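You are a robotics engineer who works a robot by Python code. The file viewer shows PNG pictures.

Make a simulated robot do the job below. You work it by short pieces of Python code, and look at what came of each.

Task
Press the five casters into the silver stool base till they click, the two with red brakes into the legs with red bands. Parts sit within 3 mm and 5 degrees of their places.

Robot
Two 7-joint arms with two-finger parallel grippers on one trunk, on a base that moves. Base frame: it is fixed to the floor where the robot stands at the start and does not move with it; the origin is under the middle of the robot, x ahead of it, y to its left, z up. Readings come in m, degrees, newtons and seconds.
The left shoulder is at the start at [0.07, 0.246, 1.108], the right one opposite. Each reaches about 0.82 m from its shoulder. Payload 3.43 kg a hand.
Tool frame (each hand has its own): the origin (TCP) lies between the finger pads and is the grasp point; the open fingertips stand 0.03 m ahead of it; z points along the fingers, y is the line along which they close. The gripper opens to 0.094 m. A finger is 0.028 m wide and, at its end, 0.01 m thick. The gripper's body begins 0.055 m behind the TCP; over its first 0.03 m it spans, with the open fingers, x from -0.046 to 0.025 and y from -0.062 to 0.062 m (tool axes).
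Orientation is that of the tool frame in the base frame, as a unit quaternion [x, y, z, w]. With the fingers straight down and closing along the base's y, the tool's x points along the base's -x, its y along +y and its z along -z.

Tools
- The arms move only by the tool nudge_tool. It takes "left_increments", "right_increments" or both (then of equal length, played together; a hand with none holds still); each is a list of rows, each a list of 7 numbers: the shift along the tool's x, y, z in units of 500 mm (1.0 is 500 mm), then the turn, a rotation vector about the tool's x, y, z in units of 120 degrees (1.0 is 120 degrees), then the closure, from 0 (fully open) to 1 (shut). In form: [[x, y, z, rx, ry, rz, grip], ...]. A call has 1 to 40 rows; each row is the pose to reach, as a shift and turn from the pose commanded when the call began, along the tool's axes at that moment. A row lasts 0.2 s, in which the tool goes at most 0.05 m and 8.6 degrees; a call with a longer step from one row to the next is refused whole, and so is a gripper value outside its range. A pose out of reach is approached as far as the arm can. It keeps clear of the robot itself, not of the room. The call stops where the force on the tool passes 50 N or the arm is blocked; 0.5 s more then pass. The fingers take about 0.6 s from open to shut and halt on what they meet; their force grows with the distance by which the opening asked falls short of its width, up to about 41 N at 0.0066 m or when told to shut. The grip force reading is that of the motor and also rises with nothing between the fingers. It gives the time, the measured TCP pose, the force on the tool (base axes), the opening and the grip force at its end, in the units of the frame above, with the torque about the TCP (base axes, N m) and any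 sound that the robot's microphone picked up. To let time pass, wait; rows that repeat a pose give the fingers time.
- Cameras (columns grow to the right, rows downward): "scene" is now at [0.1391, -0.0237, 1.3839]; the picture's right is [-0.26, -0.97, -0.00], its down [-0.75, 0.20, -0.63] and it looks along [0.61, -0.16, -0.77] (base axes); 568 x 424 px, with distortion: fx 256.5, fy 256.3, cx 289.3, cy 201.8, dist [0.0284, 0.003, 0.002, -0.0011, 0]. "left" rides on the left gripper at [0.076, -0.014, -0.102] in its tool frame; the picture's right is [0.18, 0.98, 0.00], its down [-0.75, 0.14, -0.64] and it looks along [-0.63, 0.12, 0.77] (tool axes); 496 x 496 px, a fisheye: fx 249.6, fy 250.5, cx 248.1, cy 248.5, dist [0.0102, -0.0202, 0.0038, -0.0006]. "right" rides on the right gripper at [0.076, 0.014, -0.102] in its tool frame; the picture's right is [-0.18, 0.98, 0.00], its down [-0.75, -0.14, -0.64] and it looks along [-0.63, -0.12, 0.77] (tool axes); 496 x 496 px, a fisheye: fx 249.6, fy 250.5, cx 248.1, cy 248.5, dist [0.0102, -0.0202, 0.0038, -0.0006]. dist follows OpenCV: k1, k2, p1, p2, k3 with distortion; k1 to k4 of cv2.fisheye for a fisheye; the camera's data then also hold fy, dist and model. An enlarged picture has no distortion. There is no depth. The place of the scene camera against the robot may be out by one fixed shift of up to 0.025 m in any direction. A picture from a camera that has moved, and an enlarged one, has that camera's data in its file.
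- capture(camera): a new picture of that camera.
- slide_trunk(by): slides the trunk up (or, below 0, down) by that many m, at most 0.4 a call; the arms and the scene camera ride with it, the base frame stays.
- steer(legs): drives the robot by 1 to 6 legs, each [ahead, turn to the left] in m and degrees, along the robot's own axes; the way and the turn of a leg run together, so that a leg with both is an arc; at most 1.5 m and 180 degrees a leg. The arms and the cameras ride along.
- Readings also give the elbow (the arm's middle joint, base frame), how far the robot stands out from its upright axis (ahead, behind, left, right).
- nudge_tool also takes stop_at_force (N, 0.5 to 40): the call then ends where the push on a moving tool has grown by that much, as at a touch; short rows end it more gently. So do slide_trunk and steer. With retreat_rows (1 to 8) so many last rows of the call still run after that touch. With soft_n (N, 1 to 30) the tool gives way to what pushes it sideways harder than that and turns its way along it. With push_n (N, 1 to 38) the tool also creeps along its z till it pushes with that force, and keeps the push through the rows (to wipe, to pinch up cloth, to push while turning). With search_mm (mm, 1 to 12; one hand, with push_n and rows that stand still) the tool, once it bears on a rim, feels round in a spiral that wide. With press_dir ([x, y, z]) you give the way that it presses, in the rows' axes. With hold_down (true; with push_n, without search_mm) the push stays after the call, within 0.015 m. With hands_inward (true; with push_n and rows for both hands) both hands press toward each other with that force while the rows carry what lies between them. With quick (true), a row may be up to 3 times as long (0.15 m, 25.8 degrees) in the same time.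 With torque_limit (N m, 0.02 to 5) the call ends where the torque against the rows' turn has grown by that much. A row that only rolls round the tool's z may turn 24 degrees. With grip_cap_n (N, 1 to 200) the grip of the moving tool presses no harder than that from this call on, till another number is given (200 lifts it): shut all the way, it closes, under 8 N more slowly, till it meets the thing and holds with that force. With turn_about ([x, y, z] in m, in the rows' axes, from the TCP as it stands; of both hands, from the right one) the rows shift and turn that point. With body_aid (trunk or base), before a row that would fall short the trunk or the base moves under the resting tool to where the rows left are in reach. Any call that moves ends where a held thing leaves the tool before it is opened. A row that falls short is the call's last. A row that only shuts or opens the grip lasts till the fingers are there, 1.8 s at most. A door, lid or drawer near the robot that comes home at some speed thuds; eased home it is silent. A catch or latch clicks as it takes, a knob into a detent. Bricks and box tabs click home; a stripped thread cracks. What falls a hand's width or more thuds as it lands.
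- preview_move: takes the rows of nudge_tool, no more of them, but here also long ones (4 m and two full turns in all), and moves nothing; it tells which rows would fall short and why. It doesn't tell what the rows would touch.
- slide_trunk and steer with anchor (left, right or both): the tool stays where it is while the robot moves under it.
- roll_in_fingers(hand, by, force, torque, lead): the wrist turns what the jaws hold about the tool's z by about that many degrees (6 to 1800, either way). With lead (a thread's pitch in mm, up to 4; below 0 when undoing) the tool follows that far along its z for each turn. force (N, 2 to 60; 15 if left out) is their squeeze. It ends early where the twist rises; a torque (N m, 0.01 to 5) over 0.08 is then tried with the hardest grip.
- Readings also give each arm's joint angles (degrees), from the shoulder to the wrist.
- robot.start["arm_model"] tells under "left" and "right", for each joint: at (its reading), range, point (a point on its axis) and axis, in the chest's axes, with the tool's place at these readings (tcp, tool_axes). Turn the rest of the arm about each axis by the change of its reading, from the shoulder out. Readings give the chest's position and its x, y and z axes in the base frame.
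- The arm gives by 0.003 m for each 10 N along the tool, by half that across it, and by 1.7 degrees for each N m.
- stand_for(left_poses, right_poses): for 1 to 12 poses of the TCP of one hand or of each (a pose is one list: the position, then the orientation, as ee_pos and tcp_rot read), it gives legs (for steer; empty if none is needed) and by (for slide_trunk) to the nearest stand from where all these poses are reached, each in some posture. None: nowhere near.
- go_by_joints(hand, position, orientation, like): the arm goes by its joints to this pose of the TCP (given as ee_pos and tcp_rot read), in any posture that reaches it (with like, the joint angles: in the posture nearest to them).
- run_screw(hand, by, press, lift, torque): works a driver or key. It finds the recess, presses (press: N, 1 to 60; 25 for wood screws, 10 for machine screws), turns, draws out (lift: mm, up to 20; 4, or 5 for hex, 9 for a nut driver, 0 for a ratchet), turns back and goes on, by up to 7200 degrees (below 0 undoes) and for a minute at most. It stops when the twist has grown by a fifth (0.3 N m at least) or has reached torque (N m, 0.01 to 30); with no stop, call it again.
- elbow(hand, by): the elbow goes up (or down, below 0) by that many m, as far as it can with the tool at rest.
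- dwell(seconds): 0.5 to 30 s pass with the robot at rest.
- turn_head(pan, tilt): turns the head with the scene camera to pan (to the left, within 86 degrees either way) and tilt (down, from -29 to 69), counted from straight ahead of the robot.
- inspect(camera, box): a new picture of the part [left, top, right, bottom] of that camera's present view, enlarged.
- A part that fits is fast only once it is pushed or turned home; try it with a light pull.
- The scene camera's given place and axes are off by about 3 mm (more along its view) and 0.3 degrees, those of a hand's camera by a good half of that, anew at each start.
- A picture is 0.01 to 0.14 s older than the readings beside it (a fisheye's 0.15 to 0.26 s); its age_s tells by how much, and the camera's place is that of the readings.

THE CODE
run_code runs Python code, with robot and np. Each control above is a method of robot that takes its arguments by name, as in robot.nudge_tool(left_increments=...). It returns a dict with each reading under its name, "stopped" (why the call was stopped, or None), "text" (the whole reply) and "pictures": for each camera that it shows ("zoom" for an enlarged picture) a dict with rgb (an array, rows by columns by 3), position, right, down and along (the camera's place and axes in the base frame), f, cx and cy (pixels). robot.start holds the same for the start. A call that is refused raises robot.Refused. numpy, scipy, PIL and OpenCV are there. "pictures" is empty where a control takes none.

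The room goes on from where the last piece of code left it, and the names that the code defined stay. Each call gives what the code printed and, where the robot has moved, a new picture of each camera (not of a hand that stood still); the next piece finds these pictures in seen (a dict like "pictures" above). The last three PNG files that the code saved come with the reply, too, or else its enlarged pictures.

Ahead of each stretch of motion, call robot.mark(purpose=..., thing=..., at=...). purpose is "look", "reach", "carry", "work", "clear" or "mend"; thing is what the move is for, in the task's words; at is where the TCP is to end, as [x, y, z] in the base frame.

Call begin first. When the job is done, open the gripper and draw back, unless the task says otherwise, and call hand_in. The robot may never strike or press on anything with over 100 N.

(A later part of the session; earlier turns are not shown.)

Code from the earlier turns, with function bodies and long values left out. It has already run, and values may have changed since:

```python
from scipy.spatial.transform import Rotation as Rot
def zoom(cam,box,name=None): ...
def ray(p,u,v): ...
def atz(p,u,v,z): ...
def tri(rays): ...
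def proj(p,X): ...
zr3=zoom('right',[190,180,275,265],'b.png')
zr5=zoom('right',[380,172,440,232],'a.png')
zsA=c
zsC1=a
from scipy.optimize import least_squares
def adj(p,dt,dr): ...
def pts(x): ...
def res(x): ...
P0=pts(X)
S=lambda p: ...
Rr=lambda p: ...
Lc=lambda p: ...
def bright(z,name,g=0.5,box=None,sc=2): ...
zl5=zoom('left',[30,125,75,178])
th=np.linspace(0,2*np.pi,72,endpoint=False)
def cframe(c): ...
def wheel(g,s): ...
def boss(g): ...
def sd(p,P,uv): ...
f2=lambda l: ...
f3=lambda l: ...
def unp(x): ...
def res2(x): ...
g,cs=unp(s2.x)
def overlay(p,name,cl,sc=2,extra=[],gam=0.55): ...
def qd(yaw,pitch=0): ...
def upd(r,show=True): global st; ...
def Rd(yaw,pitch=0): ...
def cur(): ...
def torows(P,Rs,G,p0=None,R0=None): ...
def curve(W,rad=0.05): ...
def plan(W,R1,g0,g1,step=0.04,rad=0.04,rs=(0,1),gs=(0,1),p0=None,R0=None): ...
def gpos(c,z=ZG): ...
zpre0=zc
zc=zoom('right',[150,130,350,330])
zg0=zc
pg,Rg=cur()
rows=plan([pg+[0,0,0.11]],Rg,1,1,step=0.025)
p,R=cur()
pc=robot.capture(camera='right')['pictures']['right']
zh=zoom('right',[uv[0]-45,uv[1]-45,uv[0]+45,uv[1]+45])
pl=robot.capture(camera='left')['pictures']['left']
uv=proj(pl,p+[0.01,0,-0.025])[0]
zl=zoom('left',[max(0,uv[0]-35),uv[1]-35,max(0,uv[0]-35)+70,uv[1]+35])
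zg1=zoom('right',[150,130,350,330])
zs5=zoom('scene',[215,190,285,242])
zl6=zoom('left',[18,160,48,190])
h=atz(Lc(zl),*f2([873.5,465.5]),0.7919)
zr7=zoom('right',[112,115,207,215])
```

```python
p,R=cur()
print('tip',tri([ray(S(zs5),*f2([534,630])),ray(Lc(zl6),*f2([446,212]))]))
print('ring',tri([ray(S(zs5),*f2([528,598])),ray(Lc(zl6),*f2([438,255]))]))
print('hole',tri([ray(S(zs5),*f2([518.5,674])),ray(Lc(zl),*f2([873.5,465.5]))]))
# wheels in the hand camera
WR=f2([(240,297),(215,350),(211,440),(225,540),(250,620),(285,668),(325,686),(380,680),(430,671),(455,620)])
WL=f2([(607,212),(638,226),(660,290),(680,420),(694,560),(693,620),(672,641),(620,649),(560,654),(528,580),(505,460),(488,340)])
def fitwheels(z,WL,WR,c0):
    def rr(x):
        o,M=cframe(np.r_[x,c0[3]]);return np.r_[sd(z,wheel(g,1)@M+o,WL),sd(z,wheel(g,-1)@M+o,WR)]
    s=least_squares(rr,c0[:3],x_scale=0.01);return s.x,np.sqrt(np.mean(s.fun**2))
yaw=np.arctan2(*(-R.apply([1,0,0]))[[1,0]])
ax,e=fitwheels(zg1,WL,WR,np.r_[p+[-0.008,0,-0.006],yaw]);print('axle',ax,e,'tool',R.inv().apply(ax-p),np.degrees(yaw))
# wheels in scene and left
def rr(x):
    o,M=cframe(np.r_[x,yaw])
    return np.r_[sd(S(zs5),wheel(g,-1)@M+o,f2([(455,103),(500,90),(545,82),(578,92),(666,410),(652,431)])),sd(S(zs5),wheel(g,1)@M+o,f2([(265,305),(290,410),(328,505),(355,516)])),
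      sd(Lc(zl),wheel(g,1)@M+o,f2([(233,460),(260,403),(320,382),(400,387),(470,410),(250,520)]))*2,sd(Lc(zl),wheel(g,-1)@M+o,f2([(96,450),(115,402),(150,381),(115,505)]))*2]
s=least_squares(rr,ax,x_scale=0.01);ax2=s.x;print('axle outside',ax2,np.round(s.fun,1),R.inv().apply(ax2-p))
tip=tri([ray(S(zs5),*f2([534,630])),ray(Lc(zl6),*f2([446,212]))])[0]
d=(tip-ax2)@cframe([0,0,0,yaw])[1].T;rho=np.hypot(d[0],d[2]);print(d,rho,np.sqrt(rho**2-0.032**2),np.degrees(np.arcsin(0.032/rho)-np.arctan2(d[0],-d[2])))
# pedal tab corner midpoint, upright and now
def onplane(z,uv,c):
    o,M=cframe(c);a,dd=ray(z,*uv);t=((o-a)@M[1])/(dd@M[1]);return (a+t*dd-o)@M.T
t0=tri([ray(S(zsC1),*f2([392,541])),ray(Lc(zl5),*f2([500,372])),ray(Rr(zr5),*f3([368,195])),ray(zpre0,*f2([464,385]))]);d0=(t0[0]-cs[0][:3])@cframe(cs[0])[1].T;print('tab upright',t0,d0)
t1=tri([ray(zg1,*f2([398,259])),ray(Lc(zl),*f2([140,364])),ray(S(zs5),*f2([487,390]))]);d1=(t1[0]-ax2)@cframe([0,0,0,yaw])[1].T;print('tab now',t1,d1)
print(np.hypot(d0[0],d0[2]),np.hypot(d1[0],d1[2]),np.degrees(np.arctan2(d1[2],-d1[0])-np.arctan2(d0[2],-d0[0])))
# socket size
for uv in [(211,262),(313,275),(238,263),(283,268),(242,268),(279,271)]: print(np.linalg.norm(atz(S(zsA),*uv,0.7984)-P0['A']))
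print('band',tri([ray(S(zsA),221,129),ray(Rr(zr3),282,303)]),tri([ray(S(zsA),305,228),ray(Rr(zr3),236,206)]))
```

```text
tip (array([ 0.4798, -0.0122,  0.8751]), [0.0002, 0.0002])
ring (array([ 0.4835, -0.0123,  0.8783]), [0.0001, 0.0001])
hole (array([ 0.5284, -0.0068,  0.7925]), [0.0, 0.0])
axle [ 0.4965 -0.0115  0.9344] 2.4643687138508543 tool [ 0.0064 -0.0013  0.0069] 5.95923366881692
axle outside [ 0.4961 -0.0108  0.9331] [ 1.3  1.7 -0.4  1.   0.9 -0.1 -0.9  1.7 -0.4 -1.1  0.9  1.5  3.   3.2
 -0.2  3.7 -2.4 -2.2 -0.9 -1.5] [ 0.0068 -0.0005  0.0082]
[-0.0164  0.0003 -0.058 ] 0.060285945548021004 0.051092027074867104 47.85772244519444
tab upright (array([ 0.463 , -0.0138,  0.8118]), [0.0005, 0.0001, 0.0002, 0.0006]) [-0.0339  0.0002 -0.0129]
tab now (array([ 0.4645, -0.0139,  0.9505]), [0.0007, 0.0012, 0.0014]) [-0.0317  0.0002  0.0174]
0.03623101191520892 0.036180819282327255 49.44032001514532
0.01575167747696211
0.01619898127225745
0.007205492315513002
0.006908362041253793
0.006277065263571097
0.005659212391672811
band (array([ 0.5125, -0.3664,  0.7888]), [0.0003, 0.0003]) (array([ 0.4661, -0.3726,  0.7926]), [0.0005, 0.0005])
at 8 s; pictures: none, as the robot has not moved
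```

```python
DS=0.032;HT=0.052;HC=0.0322;RS=0.0055
def stem_pts():
    t=np.linspace(0,np.pi,25)
    prof=[(0.0045,-HT),(0.003,-HT),(0.005,-HT+0.0005)]+[(RS,z) for z in np.linspace(-HT+0.001,-HC,40)]
    return np.vstack([np.c_[DS+r*np.cos(t),r*np.sin(t),np.full(25,z)] for r,z in prof])
SP=stem_pts()
def tilt(P,deg):
    a=np.radians(deg);return np.c_[P[:,0]*np.cos(a)+P[:,2]*np.sin(a),P[:,1],-P[:,0]*np.sin(a)+P[:,2]*np.cos(a)]
def surf(r): return np.where(r>0.007,0,np.where(r>0.0057,r-0.007,-0.03))
ARC=[]
for tdeg in [48.5,44,40,35,30,25,20,15,10,7,5,3,0]:
    Q=tilt(SP,tdeg);tipc=tilt(np.array([[DS,0,-HT]]),tdeg)[0]
    us=-tipc[0]+np.linspace(-0.008,0.008,321)
    zz=[(surf(np.hypot(Q[:,0]+u,Q[:,1]))-Q[:,2]).max() for u in us];i=int(np.argmin(zz))
    ARC.append((tdeg,us[i],zz[i]));print(tdeg,np.round([us[i],zz[i],us[i]+tipc[0],zz[i]+tipc[2],-Q[:,2].min()-zz[i]],4))
ARC=np.array(ARC)
AXT=np.array([0.0066,-0.0006,0.0075])
YA=5.9;U=np.array([np.cos(np.radians(YA)),np.sin(np.radians(YA)),0]);Z=np.array([0,0,1.])
tgt=P0['A']+U*ARC[0,1]+Z*(ARC[0,2]+0.03)-Rd(YA).apply(AXT);print(tgt)
rows=plan([[0.47,-0.29,0.94],tgt],Rd(YA),1,1,step=0.035,rad=0.08)
print(len(rows),robot.preview_move(right_increments=rows)['text'])
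r=upd(robot.nudge_tool(right_increments=rows))
pc=robot.capture(camera='right')['pictures']['right']
uv=proj(pc,P0['A'])[0];print(uv)
def circ(c,r): return np.c_[c[0]+r*np.cos(th),c[1]+r*np.sin(th),np.full(72,c[2])]
zA=zoom('right',[uv[0]-45,uv[1]-45,uv[0]+45,uv[1]+45]);overlay(zA,'a.png',[],extra=[circ(P0['A'],r_) for r_ in(0.007,0.016)],gam=1)
zg2=zoom('right',[150,130,350,330]);bright(zg2,'b.png')
zs6=zoom('scene',[345,190,425,250]);bright(zs6,'c.png',g=0.7)
```

```text
48.5 [ 0.0148  0.057  -0.0029 -0.0014  0.0049]
44 [ 0.0106  0.0577 -0.0026 -0.0019  0.005 ]
40 [ 0.0068  0.0583 -0.0021 -0.0021  0.005 ]
35 [ 0.0018  0.0585 -0.0018 -0.0025  0.005 ]
30 [-0.0032  0.0582 -0.0015 -0.0028  0.0051]
25 [-0.0082  0.0576 -0.0012 -0.0031  0.005 ]
20 [-0.0131  0.0564 -0.0008 -0.0034  0.005 ]
15 [-0.0181  0.0549 -0.0006 -0.0036  0.0048]
10 [-0.0229  0.0521 -0.0004 -0.0046  0.0054]
7 [-0.0258  0.0501 -0.0003 -0.0054  0.006 ]
5 [-0.0276  0.0475 -0.0003 -0.0071  0.0075]
3 [-0.0295  0.0434 -0.0003 -0.0102  0.0104]
0 [-0.0322  0.022  -0.0002 -0.03    0.03  ]
[ 0.4736 -0.3455  0.8929]
15 every row is in reach
time_s: 11.7
right_ee_pos: [0.4743, -0.3468, 0.8911]
right_tcp_rot: [-0.052, 0.999, 0.001, 0.001]
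right_force: [-0.2, 0.2, -1.9]
right_torque: [0.04, 0.0, -0.03]
right_width: 0.0515
right_grip_force: 41.1
right_joint angles: [99.4, 72.3, 75.0, 107.9, -58.3, -100.1, 60.0]
right_elbow: [0.1876, -0.5126, 1.1162]
right joints allow a turn about the tool's z of: [110.0, -230.0]
trunk travel left (down, up): [-0.688, 0.152]
robot x, y, heading: [0.0017, 0.0006, -0.2]
chest position: [0.0001, 0.0003, 1.1071]
[242.6782 144.4579]
at 12 s; pictures: scene, right, a.png, b.png, c.png
```

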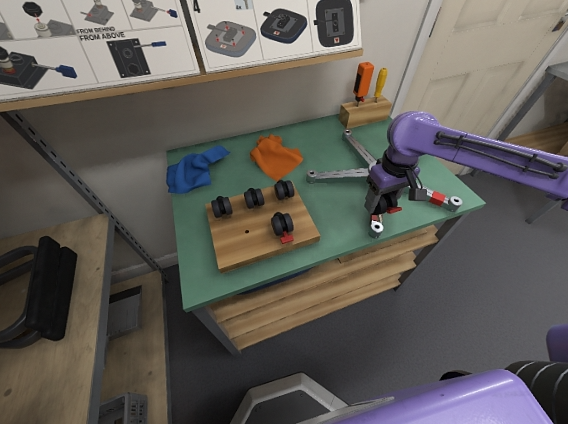

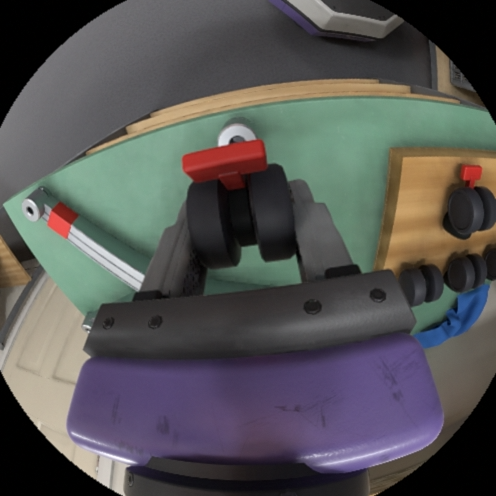

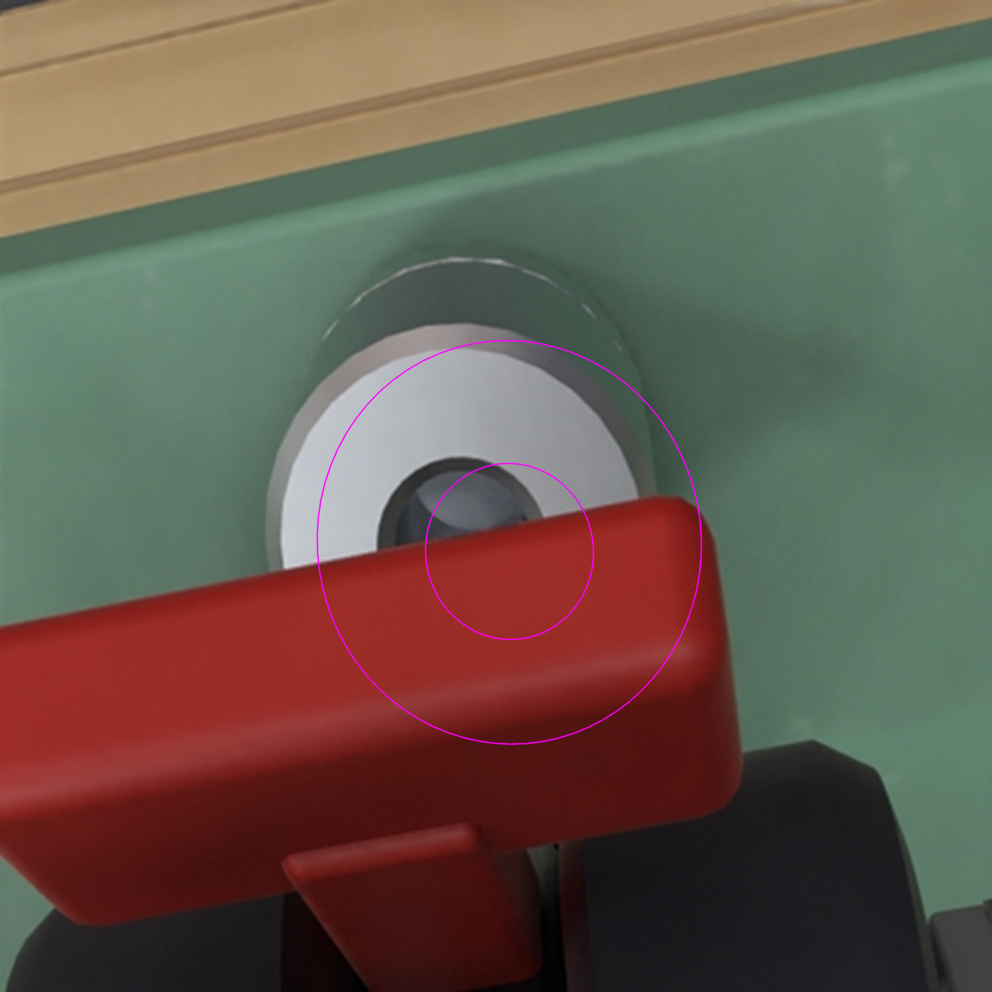

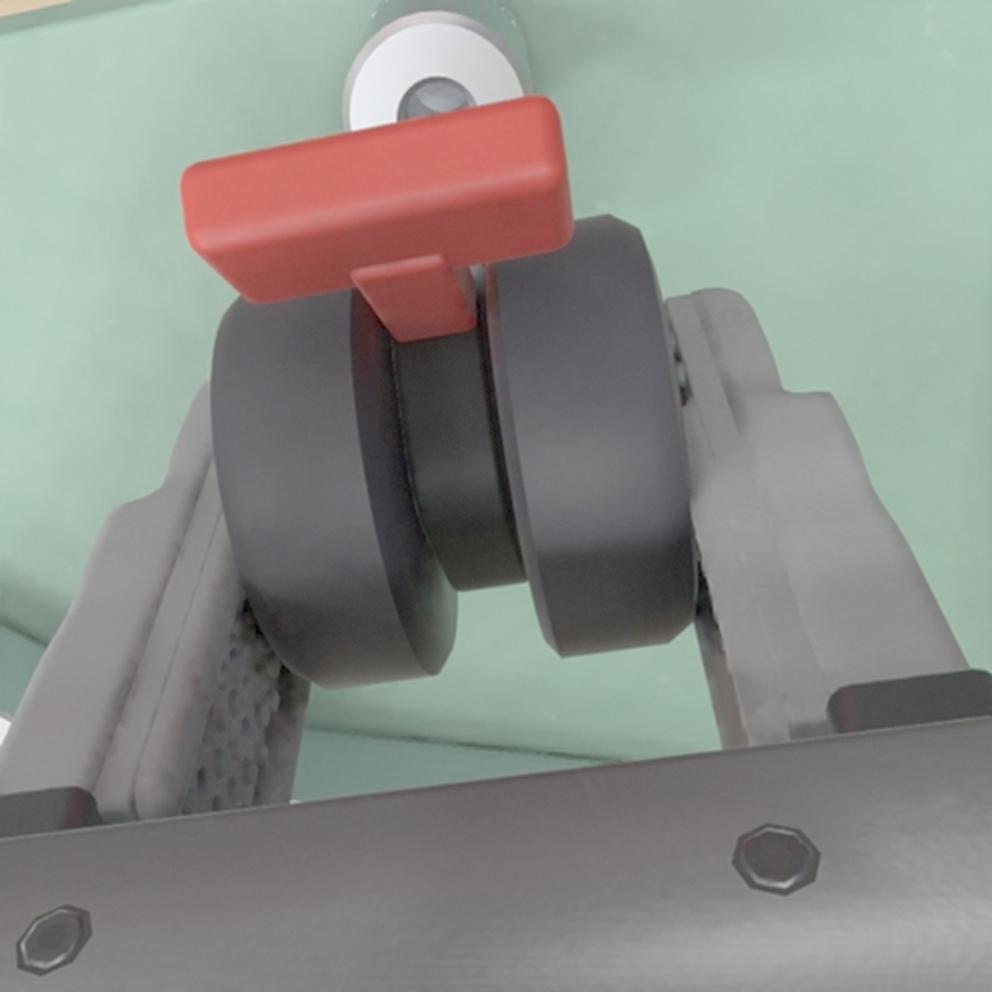

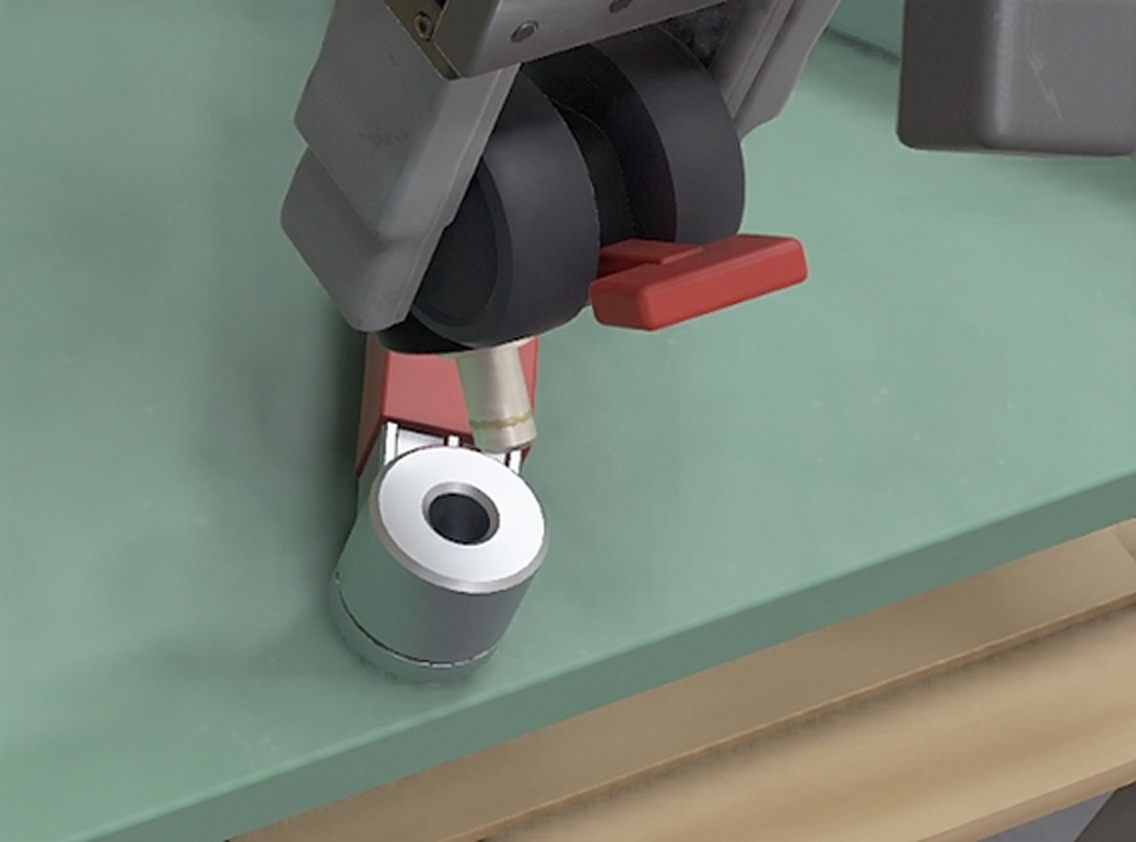

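```python
p,R=cur()
def fitcirc(z,ptsets,zz):
    def rr(x):
        return np.concatenate([[np.linalg.norm(atz(z,u,v,zz)[:2]-x[:2])-x[2+i] for u,v in ps] for i,ps in enumerate(ptsets)])
    c0=np.mean([atz(z,u,v,zz)[:2] for u,v in ptsets[0]],0)
    return least_squares(rr,np.r_[c0,[0.01]*len(ptsets)],x_scale=0.001).x
a1=fitcirc(zA,[f2([(377,545),(385,505),(415,470),(460,456),(505,471),(538,515)]),f2([(283,565),(284,500),(315,420),(380,364),(460,347),(545,372),(610,430),(638,495)])],0.7984);print(a1)
a2=fitcirc(S(zs6),[f2([(421,508),(435,487),(460,481),(490,496),(500,520),(485,541),(460,545),(432,531)]),f2([(379,495),(400,460),(450,446),(510,470),(545,530),(520,574),(470,584),(410,555)])],0.7984);print(a2)
uvA=proj(zA,np.r_[a1[:2],0.7984])[0];uvS=proj(S(zs6),np.r_[a2[:2],0.7984])[0]
print(tri([ray(zA,*uvA),ray(S(zs6),*uvS)]),tri([ray(zA,*uvA),ray(zr3,296,168.5)]))
yaw=np.arctan2(*(-R.apply([1,0,0]))[[1,0]]);axl=p+R.apply(AXT)
tipm=tilt(np.array([[DS,0,-HT],[DS,0,-HT+0.0052]]),49.5)@cframe([0,0,0,yaw])[1]+axl
print(tipm,(proj(S(zs6),tipm)+0.5)*2-0.5, atz(S(zs6),*f2([501,421]),tipm[1,2]))
print('hand cam',pc['position'],R.inv().apply(pc['position']-p))
uv=proj(pc,P0['B'])[0];print(uv)
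zB=zoom('right',[5,180,65,240]);overlay(zB,'a.png',[],extra=[circ(P0['B'],r_) for r_ in(0.007,0.016)],gam=1)
zN=zoom('right',[370,130,495,255]);overlay(zN,'b.png',cs[1:],extra=[np.array([P0[k] for k in('NL','NR','FR','FL')])],gam=1)
```

```text
[ 0.4515 -0.3522  0.007   0.0151]
[ 0.4526 -0.3485  0.0074  0.0156]
(array([ 0.4543, -0.352 ,  0.7929]), [0.0013, 0.0013]) (array([ 0.4514, -0.3504,  0.8006]), [0.0017, 0.0017])
[[ 0.4492 -0.35    0.8255]
 [ 0.4531 -0.3496  0.8289]] [[516.1595 445.7194]
 [509.2282 418.8315]] [ 0.453  -0.3479  0.8289]
hand cam [ 0.3961 -0.3404  0.9922] [ 0.0769  0.0147 -0.1012]
[ 28.5248 211.7657]
at 12 s; pictures: a.png, b.png
```

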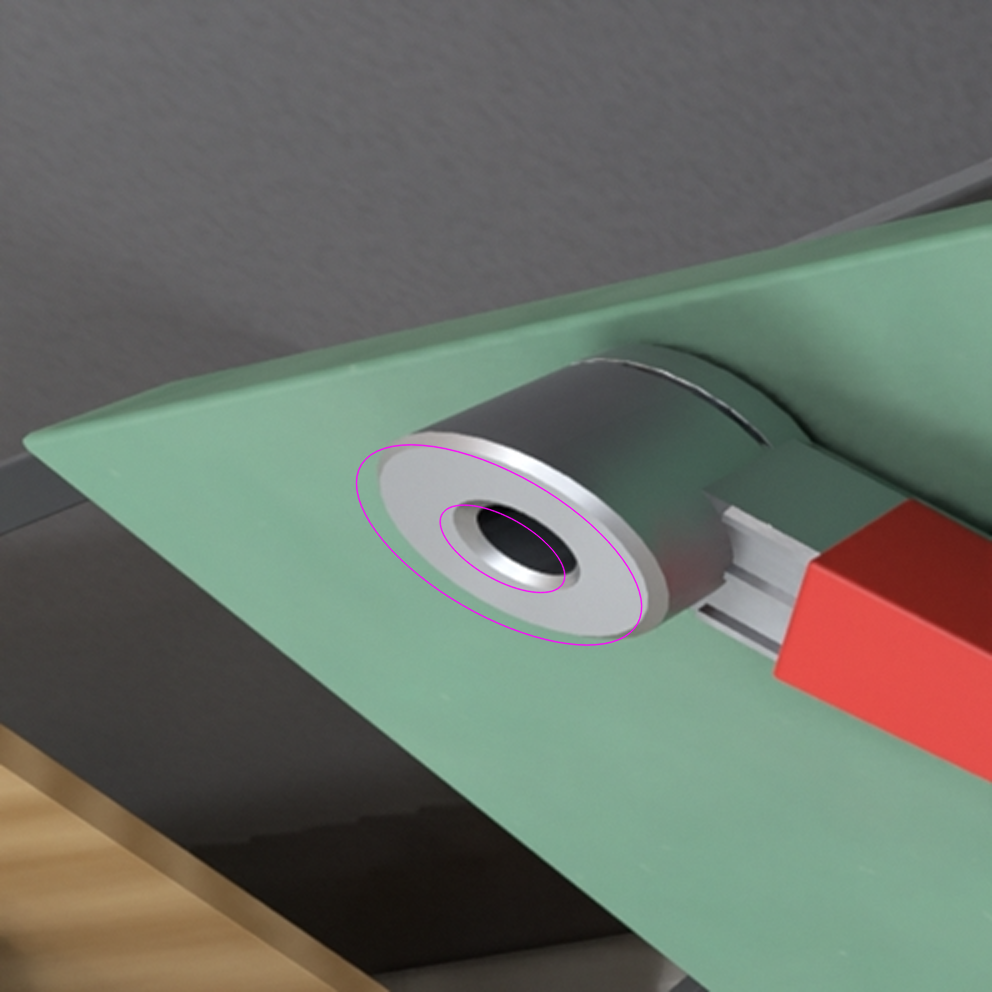

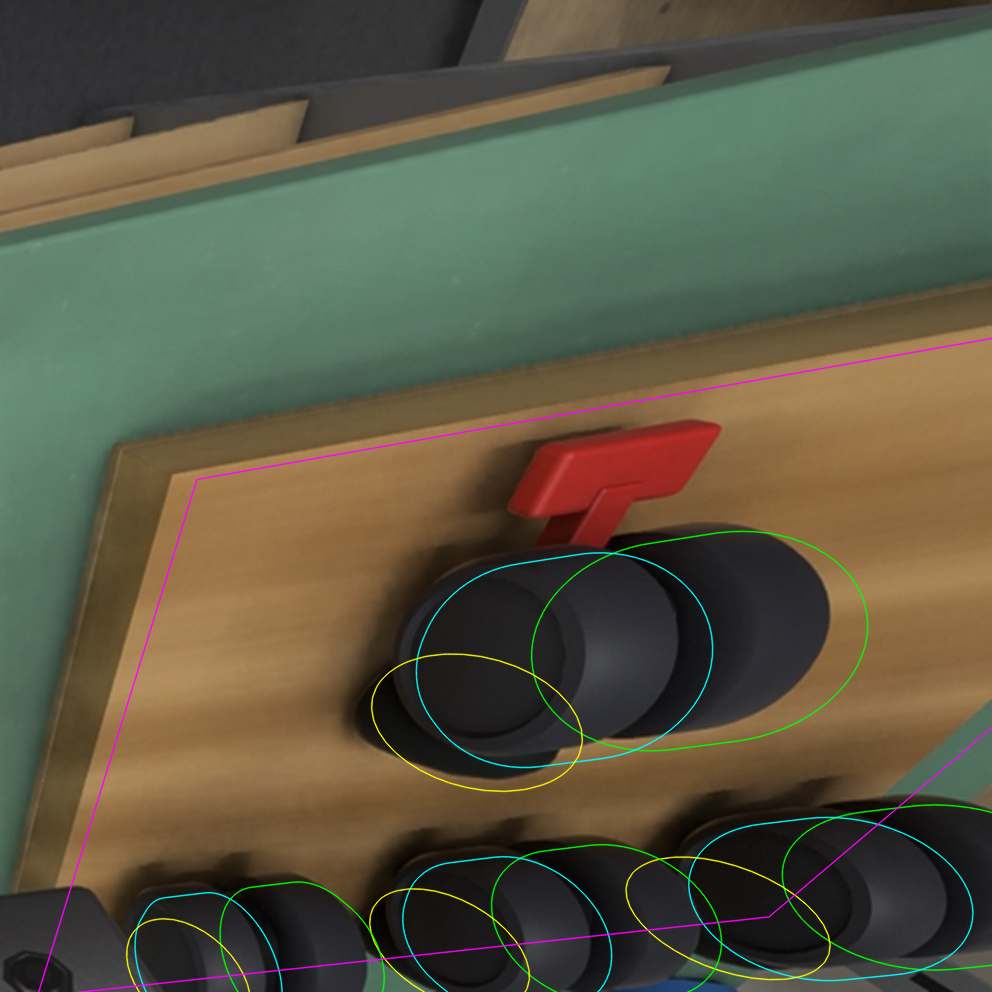

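```python
TAB=np.array([-0.0339,0,-0.0129])
def cpt(c,l): o,M=cframe(c);return np.array(l)@M+o
def resect(ob,st_=0.003,sr=0.004):
    def rr(x):
        r=[]
        for z,uv,Pw in ob:
            o,d=ray(adj(z,x[:3],x[3:]),*uv);r+=list(np.cross(Pw-o,d)/0.0005)
        return np.r_[r,x[:3]/st_,x[3:]/sr]
    s=least_squares(rr,np.zeros(6),x_scale=0.001)
    print('dt',s.x[:3],'dr deg',np.degrees(s.x[3:]),'res',np.round(np.linalg.norm(s.fun[:-6].reshape(-1,3),axis=1)*0.5,2));return s.x
ob=[(zA,uvA,P0['A']),(zB,f2([516,545]),P0['B']),(zN,f2([171,474]),P0['NR']),(zN,f2([622,486]),cpt(cs[1],TAB))]
xx=resect(ob)
tipw=pc['position']+xx[:3]+Rot.from_rotvec(xx[3:]).apply(tipm-pc['position']);print(tipw,tipw-tipm,(proj(S(zs6),tipw)+0.5)*2-0.5)
# lateral place of tab in hand camera
print(onplane(zg2,f2([398,265]),np.r_[axl,yaw]))
for nm,L in (('tab',TAB),):
    q=tilt(L[None],49.5)@cframe([0,0,0,yaw])[1]+axl;print(nm,(proj(zg2,q)+0.5)*2-0.5,(proj(S(zs6),q)+0.5)*2-0.5)
```

```text
dt [-0.0002  0.0045  0.0039] dr deg [-0.0821 -0.0178 -0.2489] res [0.23 0.21 0.28 0.33]
[[ 0.449  -0.346   0.8294]
 [ 0.4529 -0.3456  0.8328]] [[-0.0002  0.004   0.0039]
 [-0.0002  0.004   0.0039]] [[502.6901 438.8677]
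 [495.7732 411.8038]]
[-0.0318  0.      0.012 ]
tab [[394.2446 288.9229]] [[685.3748 247.3261]]
at 12 s; pictures: none, as the robot has not moved
```

```python
toW=lambda P:pc['position']+xx[:3]+Rot.from_rotvec(xx[3:]).apply(P-pc['position'])
ax,e=fitwheels(zg2,WL+[0.2,1.0],WR+[0.2,1.0],np.r_[axl,yaw]);print(ax,e,R.inv().apply(ax-p))
axw=toW(axl)
print('ring',onplane(S(zs6),f2([501,420]),np.r_[axw,yaw]),tilt(np.array([[DS,0,-HT+0.0052]]),49.5))
print('tab',onplane(S(zs6),f2([685,253]),np.r_[axw,yaw]),tilt(TAB[None],49.5))
print('tab tri',tri([ray(S(zs6),*f2([685,253])),ray(adj(zg2,xx[:3],xx[3:]),*f2([398,265]))]))
M=cframe([0,0,0,yaw])[1]
print('axle rel socket',(axw-P0['A'])@M.T)
overlay(S(zs6),'a.png',[np.r_[axw,yaw]],extra=[tilt(np.c_[DS+RS*np.cos(th),RS*np.sin(th),np.full(72,z_)],49.5)@M+axw for z_ in(-HT+0.001,-HT+0.0052,-HC)])
overlay(zg2,'b.png',[np.r_[axl,yaw]])
```

```text
[ 0.467  -0.3479  0.8824] 2.482301860417537 [ 0.0074 -0.0004  0.0087]
ring [-0.0166  0.     -0.055 ] [[-0.0148  0.     -0.0547]]
tab [-0.0354 -0.      0.0177] [[-0.0318  0.      0.0174]]
tab tri (array([ 0.4322, -0.3465,  0.9069]), [0.0007, 0.0007])
axle rel socket [0.0156 0.0026 0.0891]
at 12 s; pictures: a.png, b.png
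```

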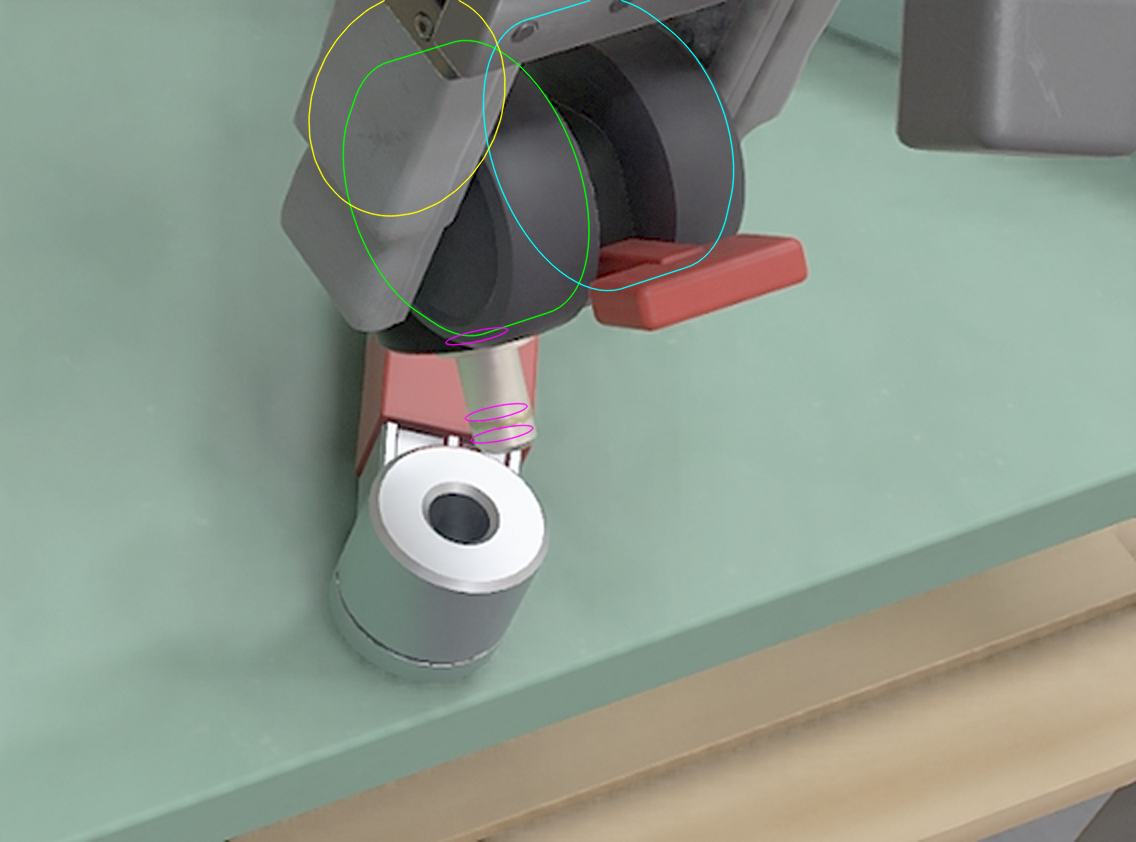

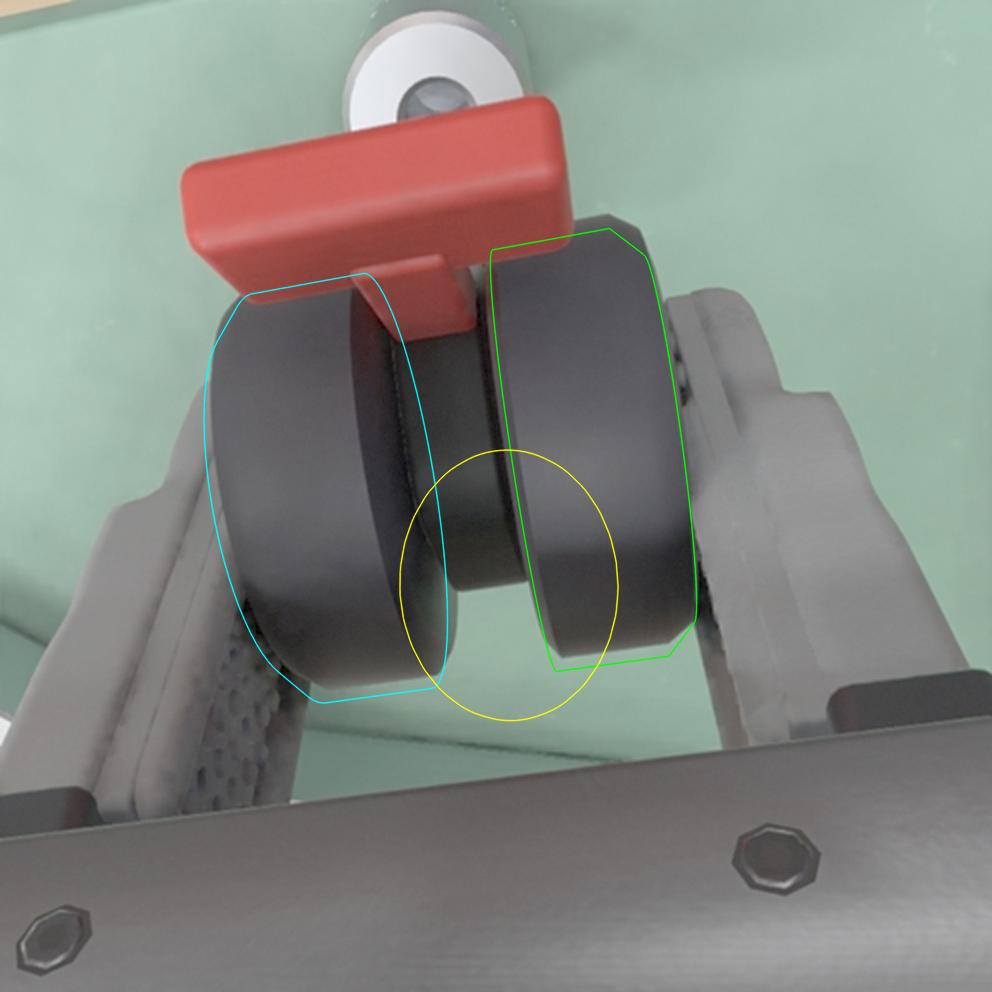

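```python
def relrows(ds,gr=1.0):
    # ds: shifts (ahead along caster, left, up) with the tool straight down, boss at -x
    return [[-d[0]/0.5,d[1]/0.5,-d[2]/0.5,0,0,0,gr] for d in ds]
rows=relrows([(0.0005,-0.001,-0.005),(0.001,-0.002,-0.011),(0.0012,-0.0024,-0.017),(0.0012,-0.0024,-0.022),(0.0012,-0.0024,-0.026),(0.0012,-0.0024,-0.029)])
r=upd(robot.nudge_tool(right_increments=rows,stop_at_force=4))
zs7=zoom('scene',[355,200,410,241]);bright(zs7,'a.png',g=0.7)
zg3=zoom('right',[150,130,350,330]);bright(zg3,'b.png')
```

```text
time_s: 13.6
right_ee_pos: [0.477, -0.3481, 0.8628]
right_tcp_rot: [-0.052, 0.999, 0.001, 0.001]
right_force: [-0.4, 0.9, -1.0]
right_torque: [-0.01, 0.02, 0.01]
right_width: 0.0515
right_grip_force: 41.1
right_joint angles: [96.8, 71.5, 73.2, 106.5, -62.2, -95.0, 57.4]
right_elbow: [0.1901, -0.5109, 1.115]
right joints allow a turn about the tool's z of: [110.0, -230.0]
trunk travel left (down, up): [-0.688, 0.152]
robot x, y, heading: [0.0017, 0.0006, -0.2]
chest position: [0.0001, 0.0004, 1.1071]
at 14 s; pictures: scene, right, a.png, b.png
```

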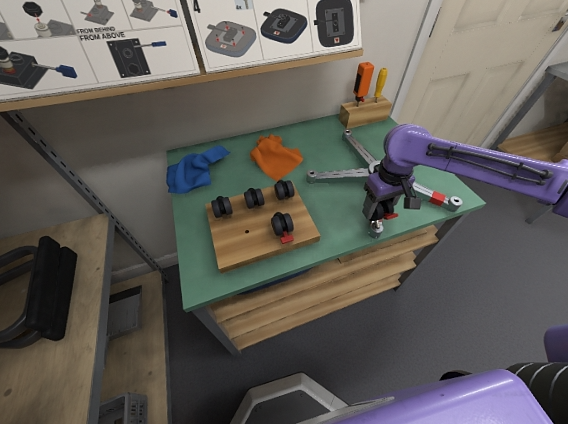

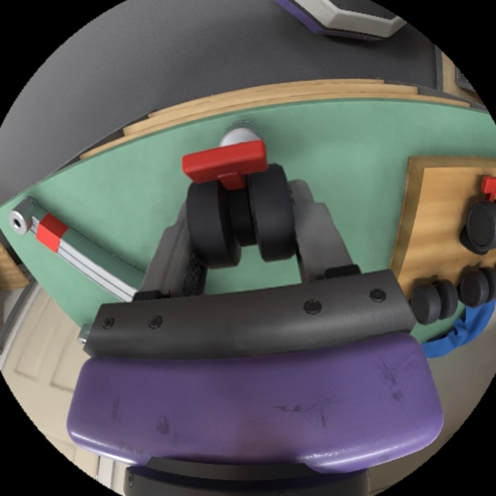

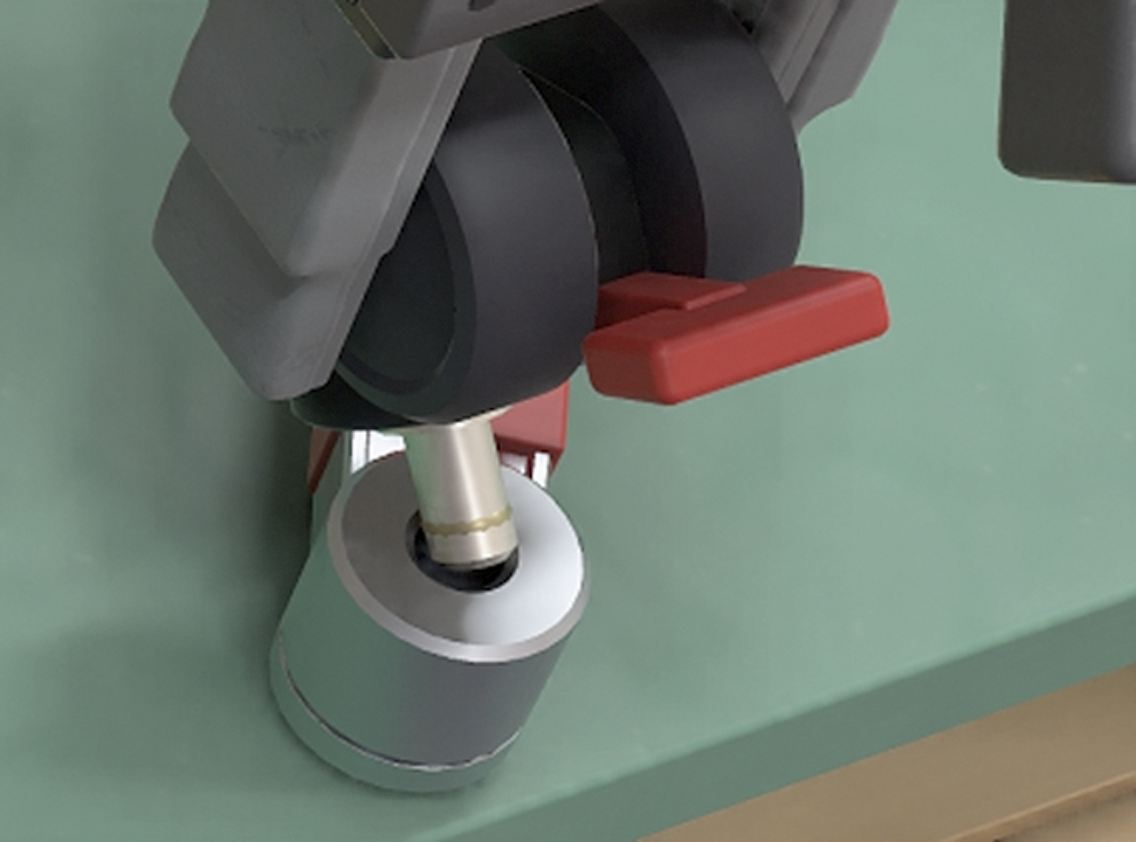

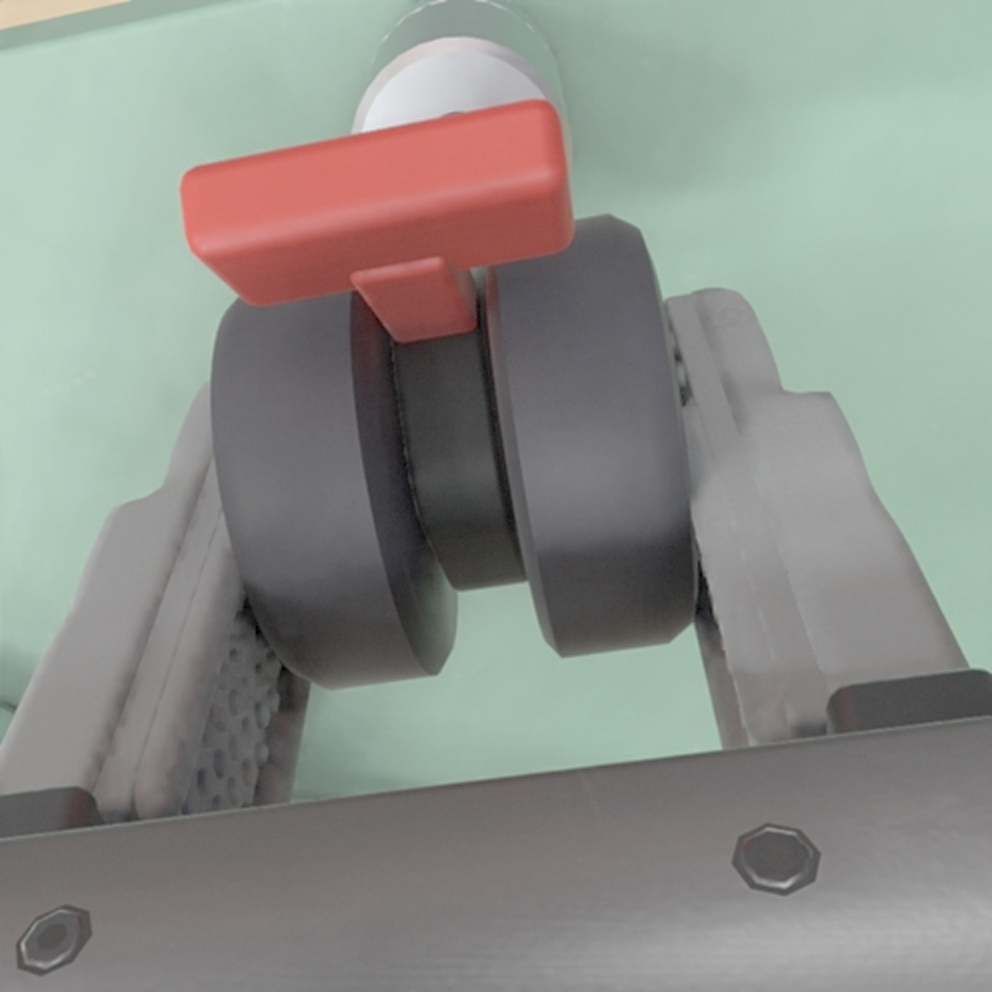

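```python
u0=0.0156;z0=0.0568
zarc=lambda u:np.interp(-u,-ARC[:-1,1],ARC[:-1,2])
us=np.r_[u0,u0,np.linspace(u0,-0.013,17)]
rows=relrows([(u-u0,0,zarc(u)-zarc(u0)) for u in us])
robot.mark(purpose='work',thing='caster with red brake, into the leg with red band',at=[0.429,-0.353,0.835])
pA0,_=cur()
r=upd(robot.nudge_tool(right_increments=rows,push_n=3))
zs7=zoom('scene',[355,200,410,241]);bright(zs7,'a.png',g=0.7)
zg3=zoom('right',[150,110,350,310]);bright(zg3,'b.png')
```

```text
time_s: 17.8
right_ee_pos: [0.4474, -0.3484, 0.8608]
right_tcp_rot: [-0.054, 0.999, 0.002, 0.002]
right_force: [-0.3, 2.1, -0.4]
right_torque: [0.11, 0.0, 0.02]
right_width: 0.0515
right_grip_force: 40.3
right_joint angles: [97.7, 76.6, 71.9, 112.8, -63.7, -94.8, 58.6]
right_elbow: [0.1669, -0.5211, 1.1086]
right joints allow a turn about the tool's z of: [110.0, -230.0]
trunk travel left (down, up): [-0.688, 0.152]
robot x, y, heading: [0.0017, 0.0006, -0.2]
chest position: [-0.0001, 0.0008, 1.1071]
at 18 s; pictures: scene, right, a.png, b.png
```

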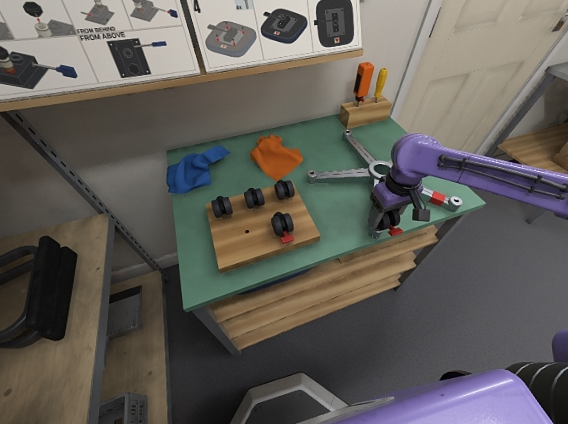

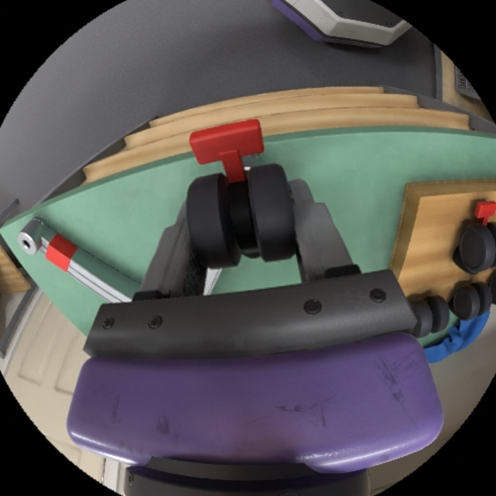

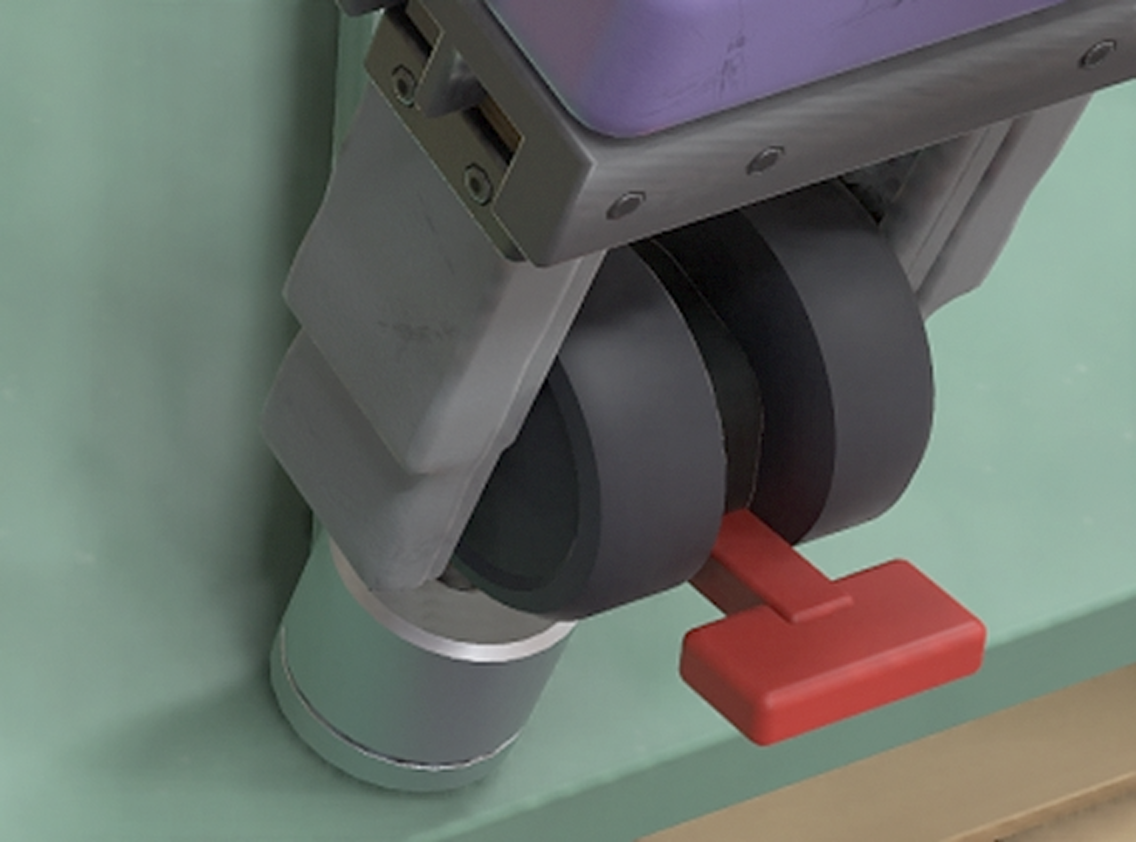

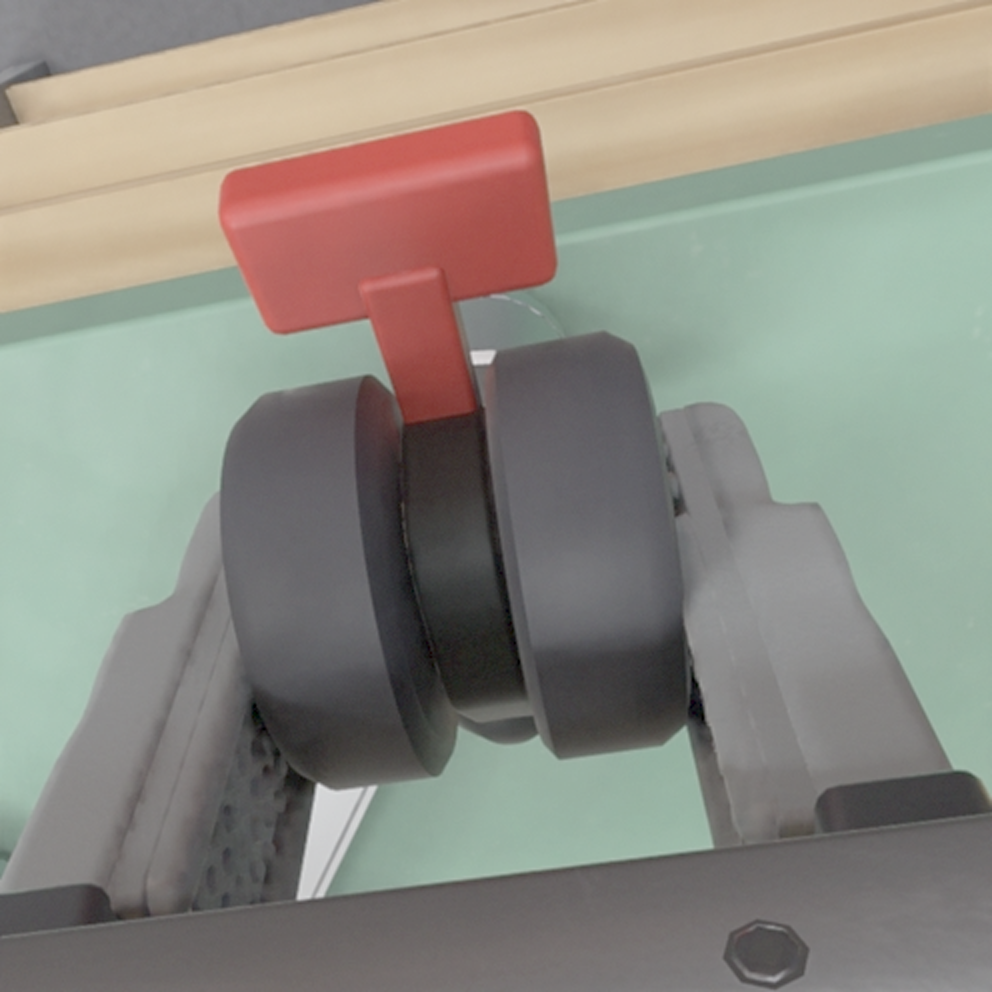

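```python
def camdir(z,uv): 
    d=np.array([(uv[0]-z['cx'])/z['f'],(uv[1]-z['cy'])/z['f'],1]);return d/np.linalg.norm(d)
def ang(z,a,b): return np.arccos(camdir(z,f2(a))@camdir(z,f2(b)))
CAM=np.array([-0.0692,0.015,0.1105])
for z,a,b in((zg0,(247,70),(540,15)),(zg3,(220,198),(539,130)),(zg2,(181,185),(560,118))):print(ang(z,a,b))
for t in (0,10,15,20,25,30,49.5):
    q=tilt(np.array([[-0.047,0.0175,-0.0145],[-0.047,-0.0175,-0.0145]]),t)-CAM;q/=np.linalg.norm(q,axis=1)[:,None];print(t,np.arccos(q[0]@q[1]))
def rr(x):
    o,M=cframe(np.r_[x[0]*U+x[1]*Z+P0['A'],yaw])
    return np.r_[sd(S(zs7),wheel(g,1)@M+o,f2([(680,305),(712,390),(726,480),(692,580),(640,603),(570,620),(500,603)])),sd(S(zs7),wheel(g,-1)@M+o,f2([(900,258),(926,335),(933,410),(915,480),(890,510),(820,535)]))]
s=least_squares(rr,[-0.013,0.056],x_scale=0.01);print('axle rel socket',s.x,np.round(s.fun,1))
axw=s.x[0]*U+s.x[1]*Z+P0['A'];tb=onplane(S(zs7),f2([821,606]),np.r_[axw,yaw]);print(tb,np.degrees(np.arctan2(tb[2],-tb[0])-np.arctan2(TAB[2],-TAB[0])))
```

```text
0.2442213599462378
0.27579357684099715
0.3256594004454954
0 0.2703014640033967
10 0.28903378014741404
15 0.29935538256079486
20 0.3102735360984586
25 0.3217193182443571
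30 0.3335807824208188
49.5 0.3797757549050241
axle rel socket [-0.0133  0.056 ] [ 2.  -0.4 -0.6  0.7  1.6 -1.2  1.6  0.5 -0.9  0.   0.1 -0.2 -1.2]
[-0.0357 -0.      0.0006] 21.772734483258105
at 18 s; pictures: none, as the robot has not moved
```

```python
u0=-0.0133
us=np.r_[np.linspace(u0,-0.0323,14)[1:],[-0.0323]*10]
rows=relrows([(u-u0,0.0005,max(zarc(u),0.050)-zarc(u0)) for u in us])
pA1,_=cur()
r=upd(robot.nudge_tool(right_increments=rows,push_n=5))
zs7=zoom('scene',[355,200,410,241]);bright(zs7,'a.png',g=0.7)
zg3=zoom('right',[150,130,350,330]);bright(zg3,'b.png')
print(cur()[0]-pA1)
```

```text
time_s: 22.9
right_ee_pos: [0.4309, -0.3506, 0.8382]
right_tcp_rot: [-0.053, 0.999, 0.001, 0.002]
right_force: [0.2, 0.2, 5.4]
right_mean force: [0.94, 0.39, 2.11]
right_torque: [-0.01, 0.05, 0.0]
right_width: 0.0515
right_grip_force: 40.8
right_joint angles: [96.3, 79.1, 69.8, 115.9, -68.0, -91.5, 58.3]
right_elbow: [0.1526, -0.5245, 1.1054]
right joints allow a turn about the tool's z of: [110.0, -230.0]
trunk travel left (down, up): [-0.688, 0.152]
robot x, y, heading: [0.0017, 0.0006, -0.2]
chest position: [0.0001, -0.0005, 1.1084]
[-0.0165 -0.0022 -0.0226]
at 23 s; pictures: scene, right, a.png, b.png
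```

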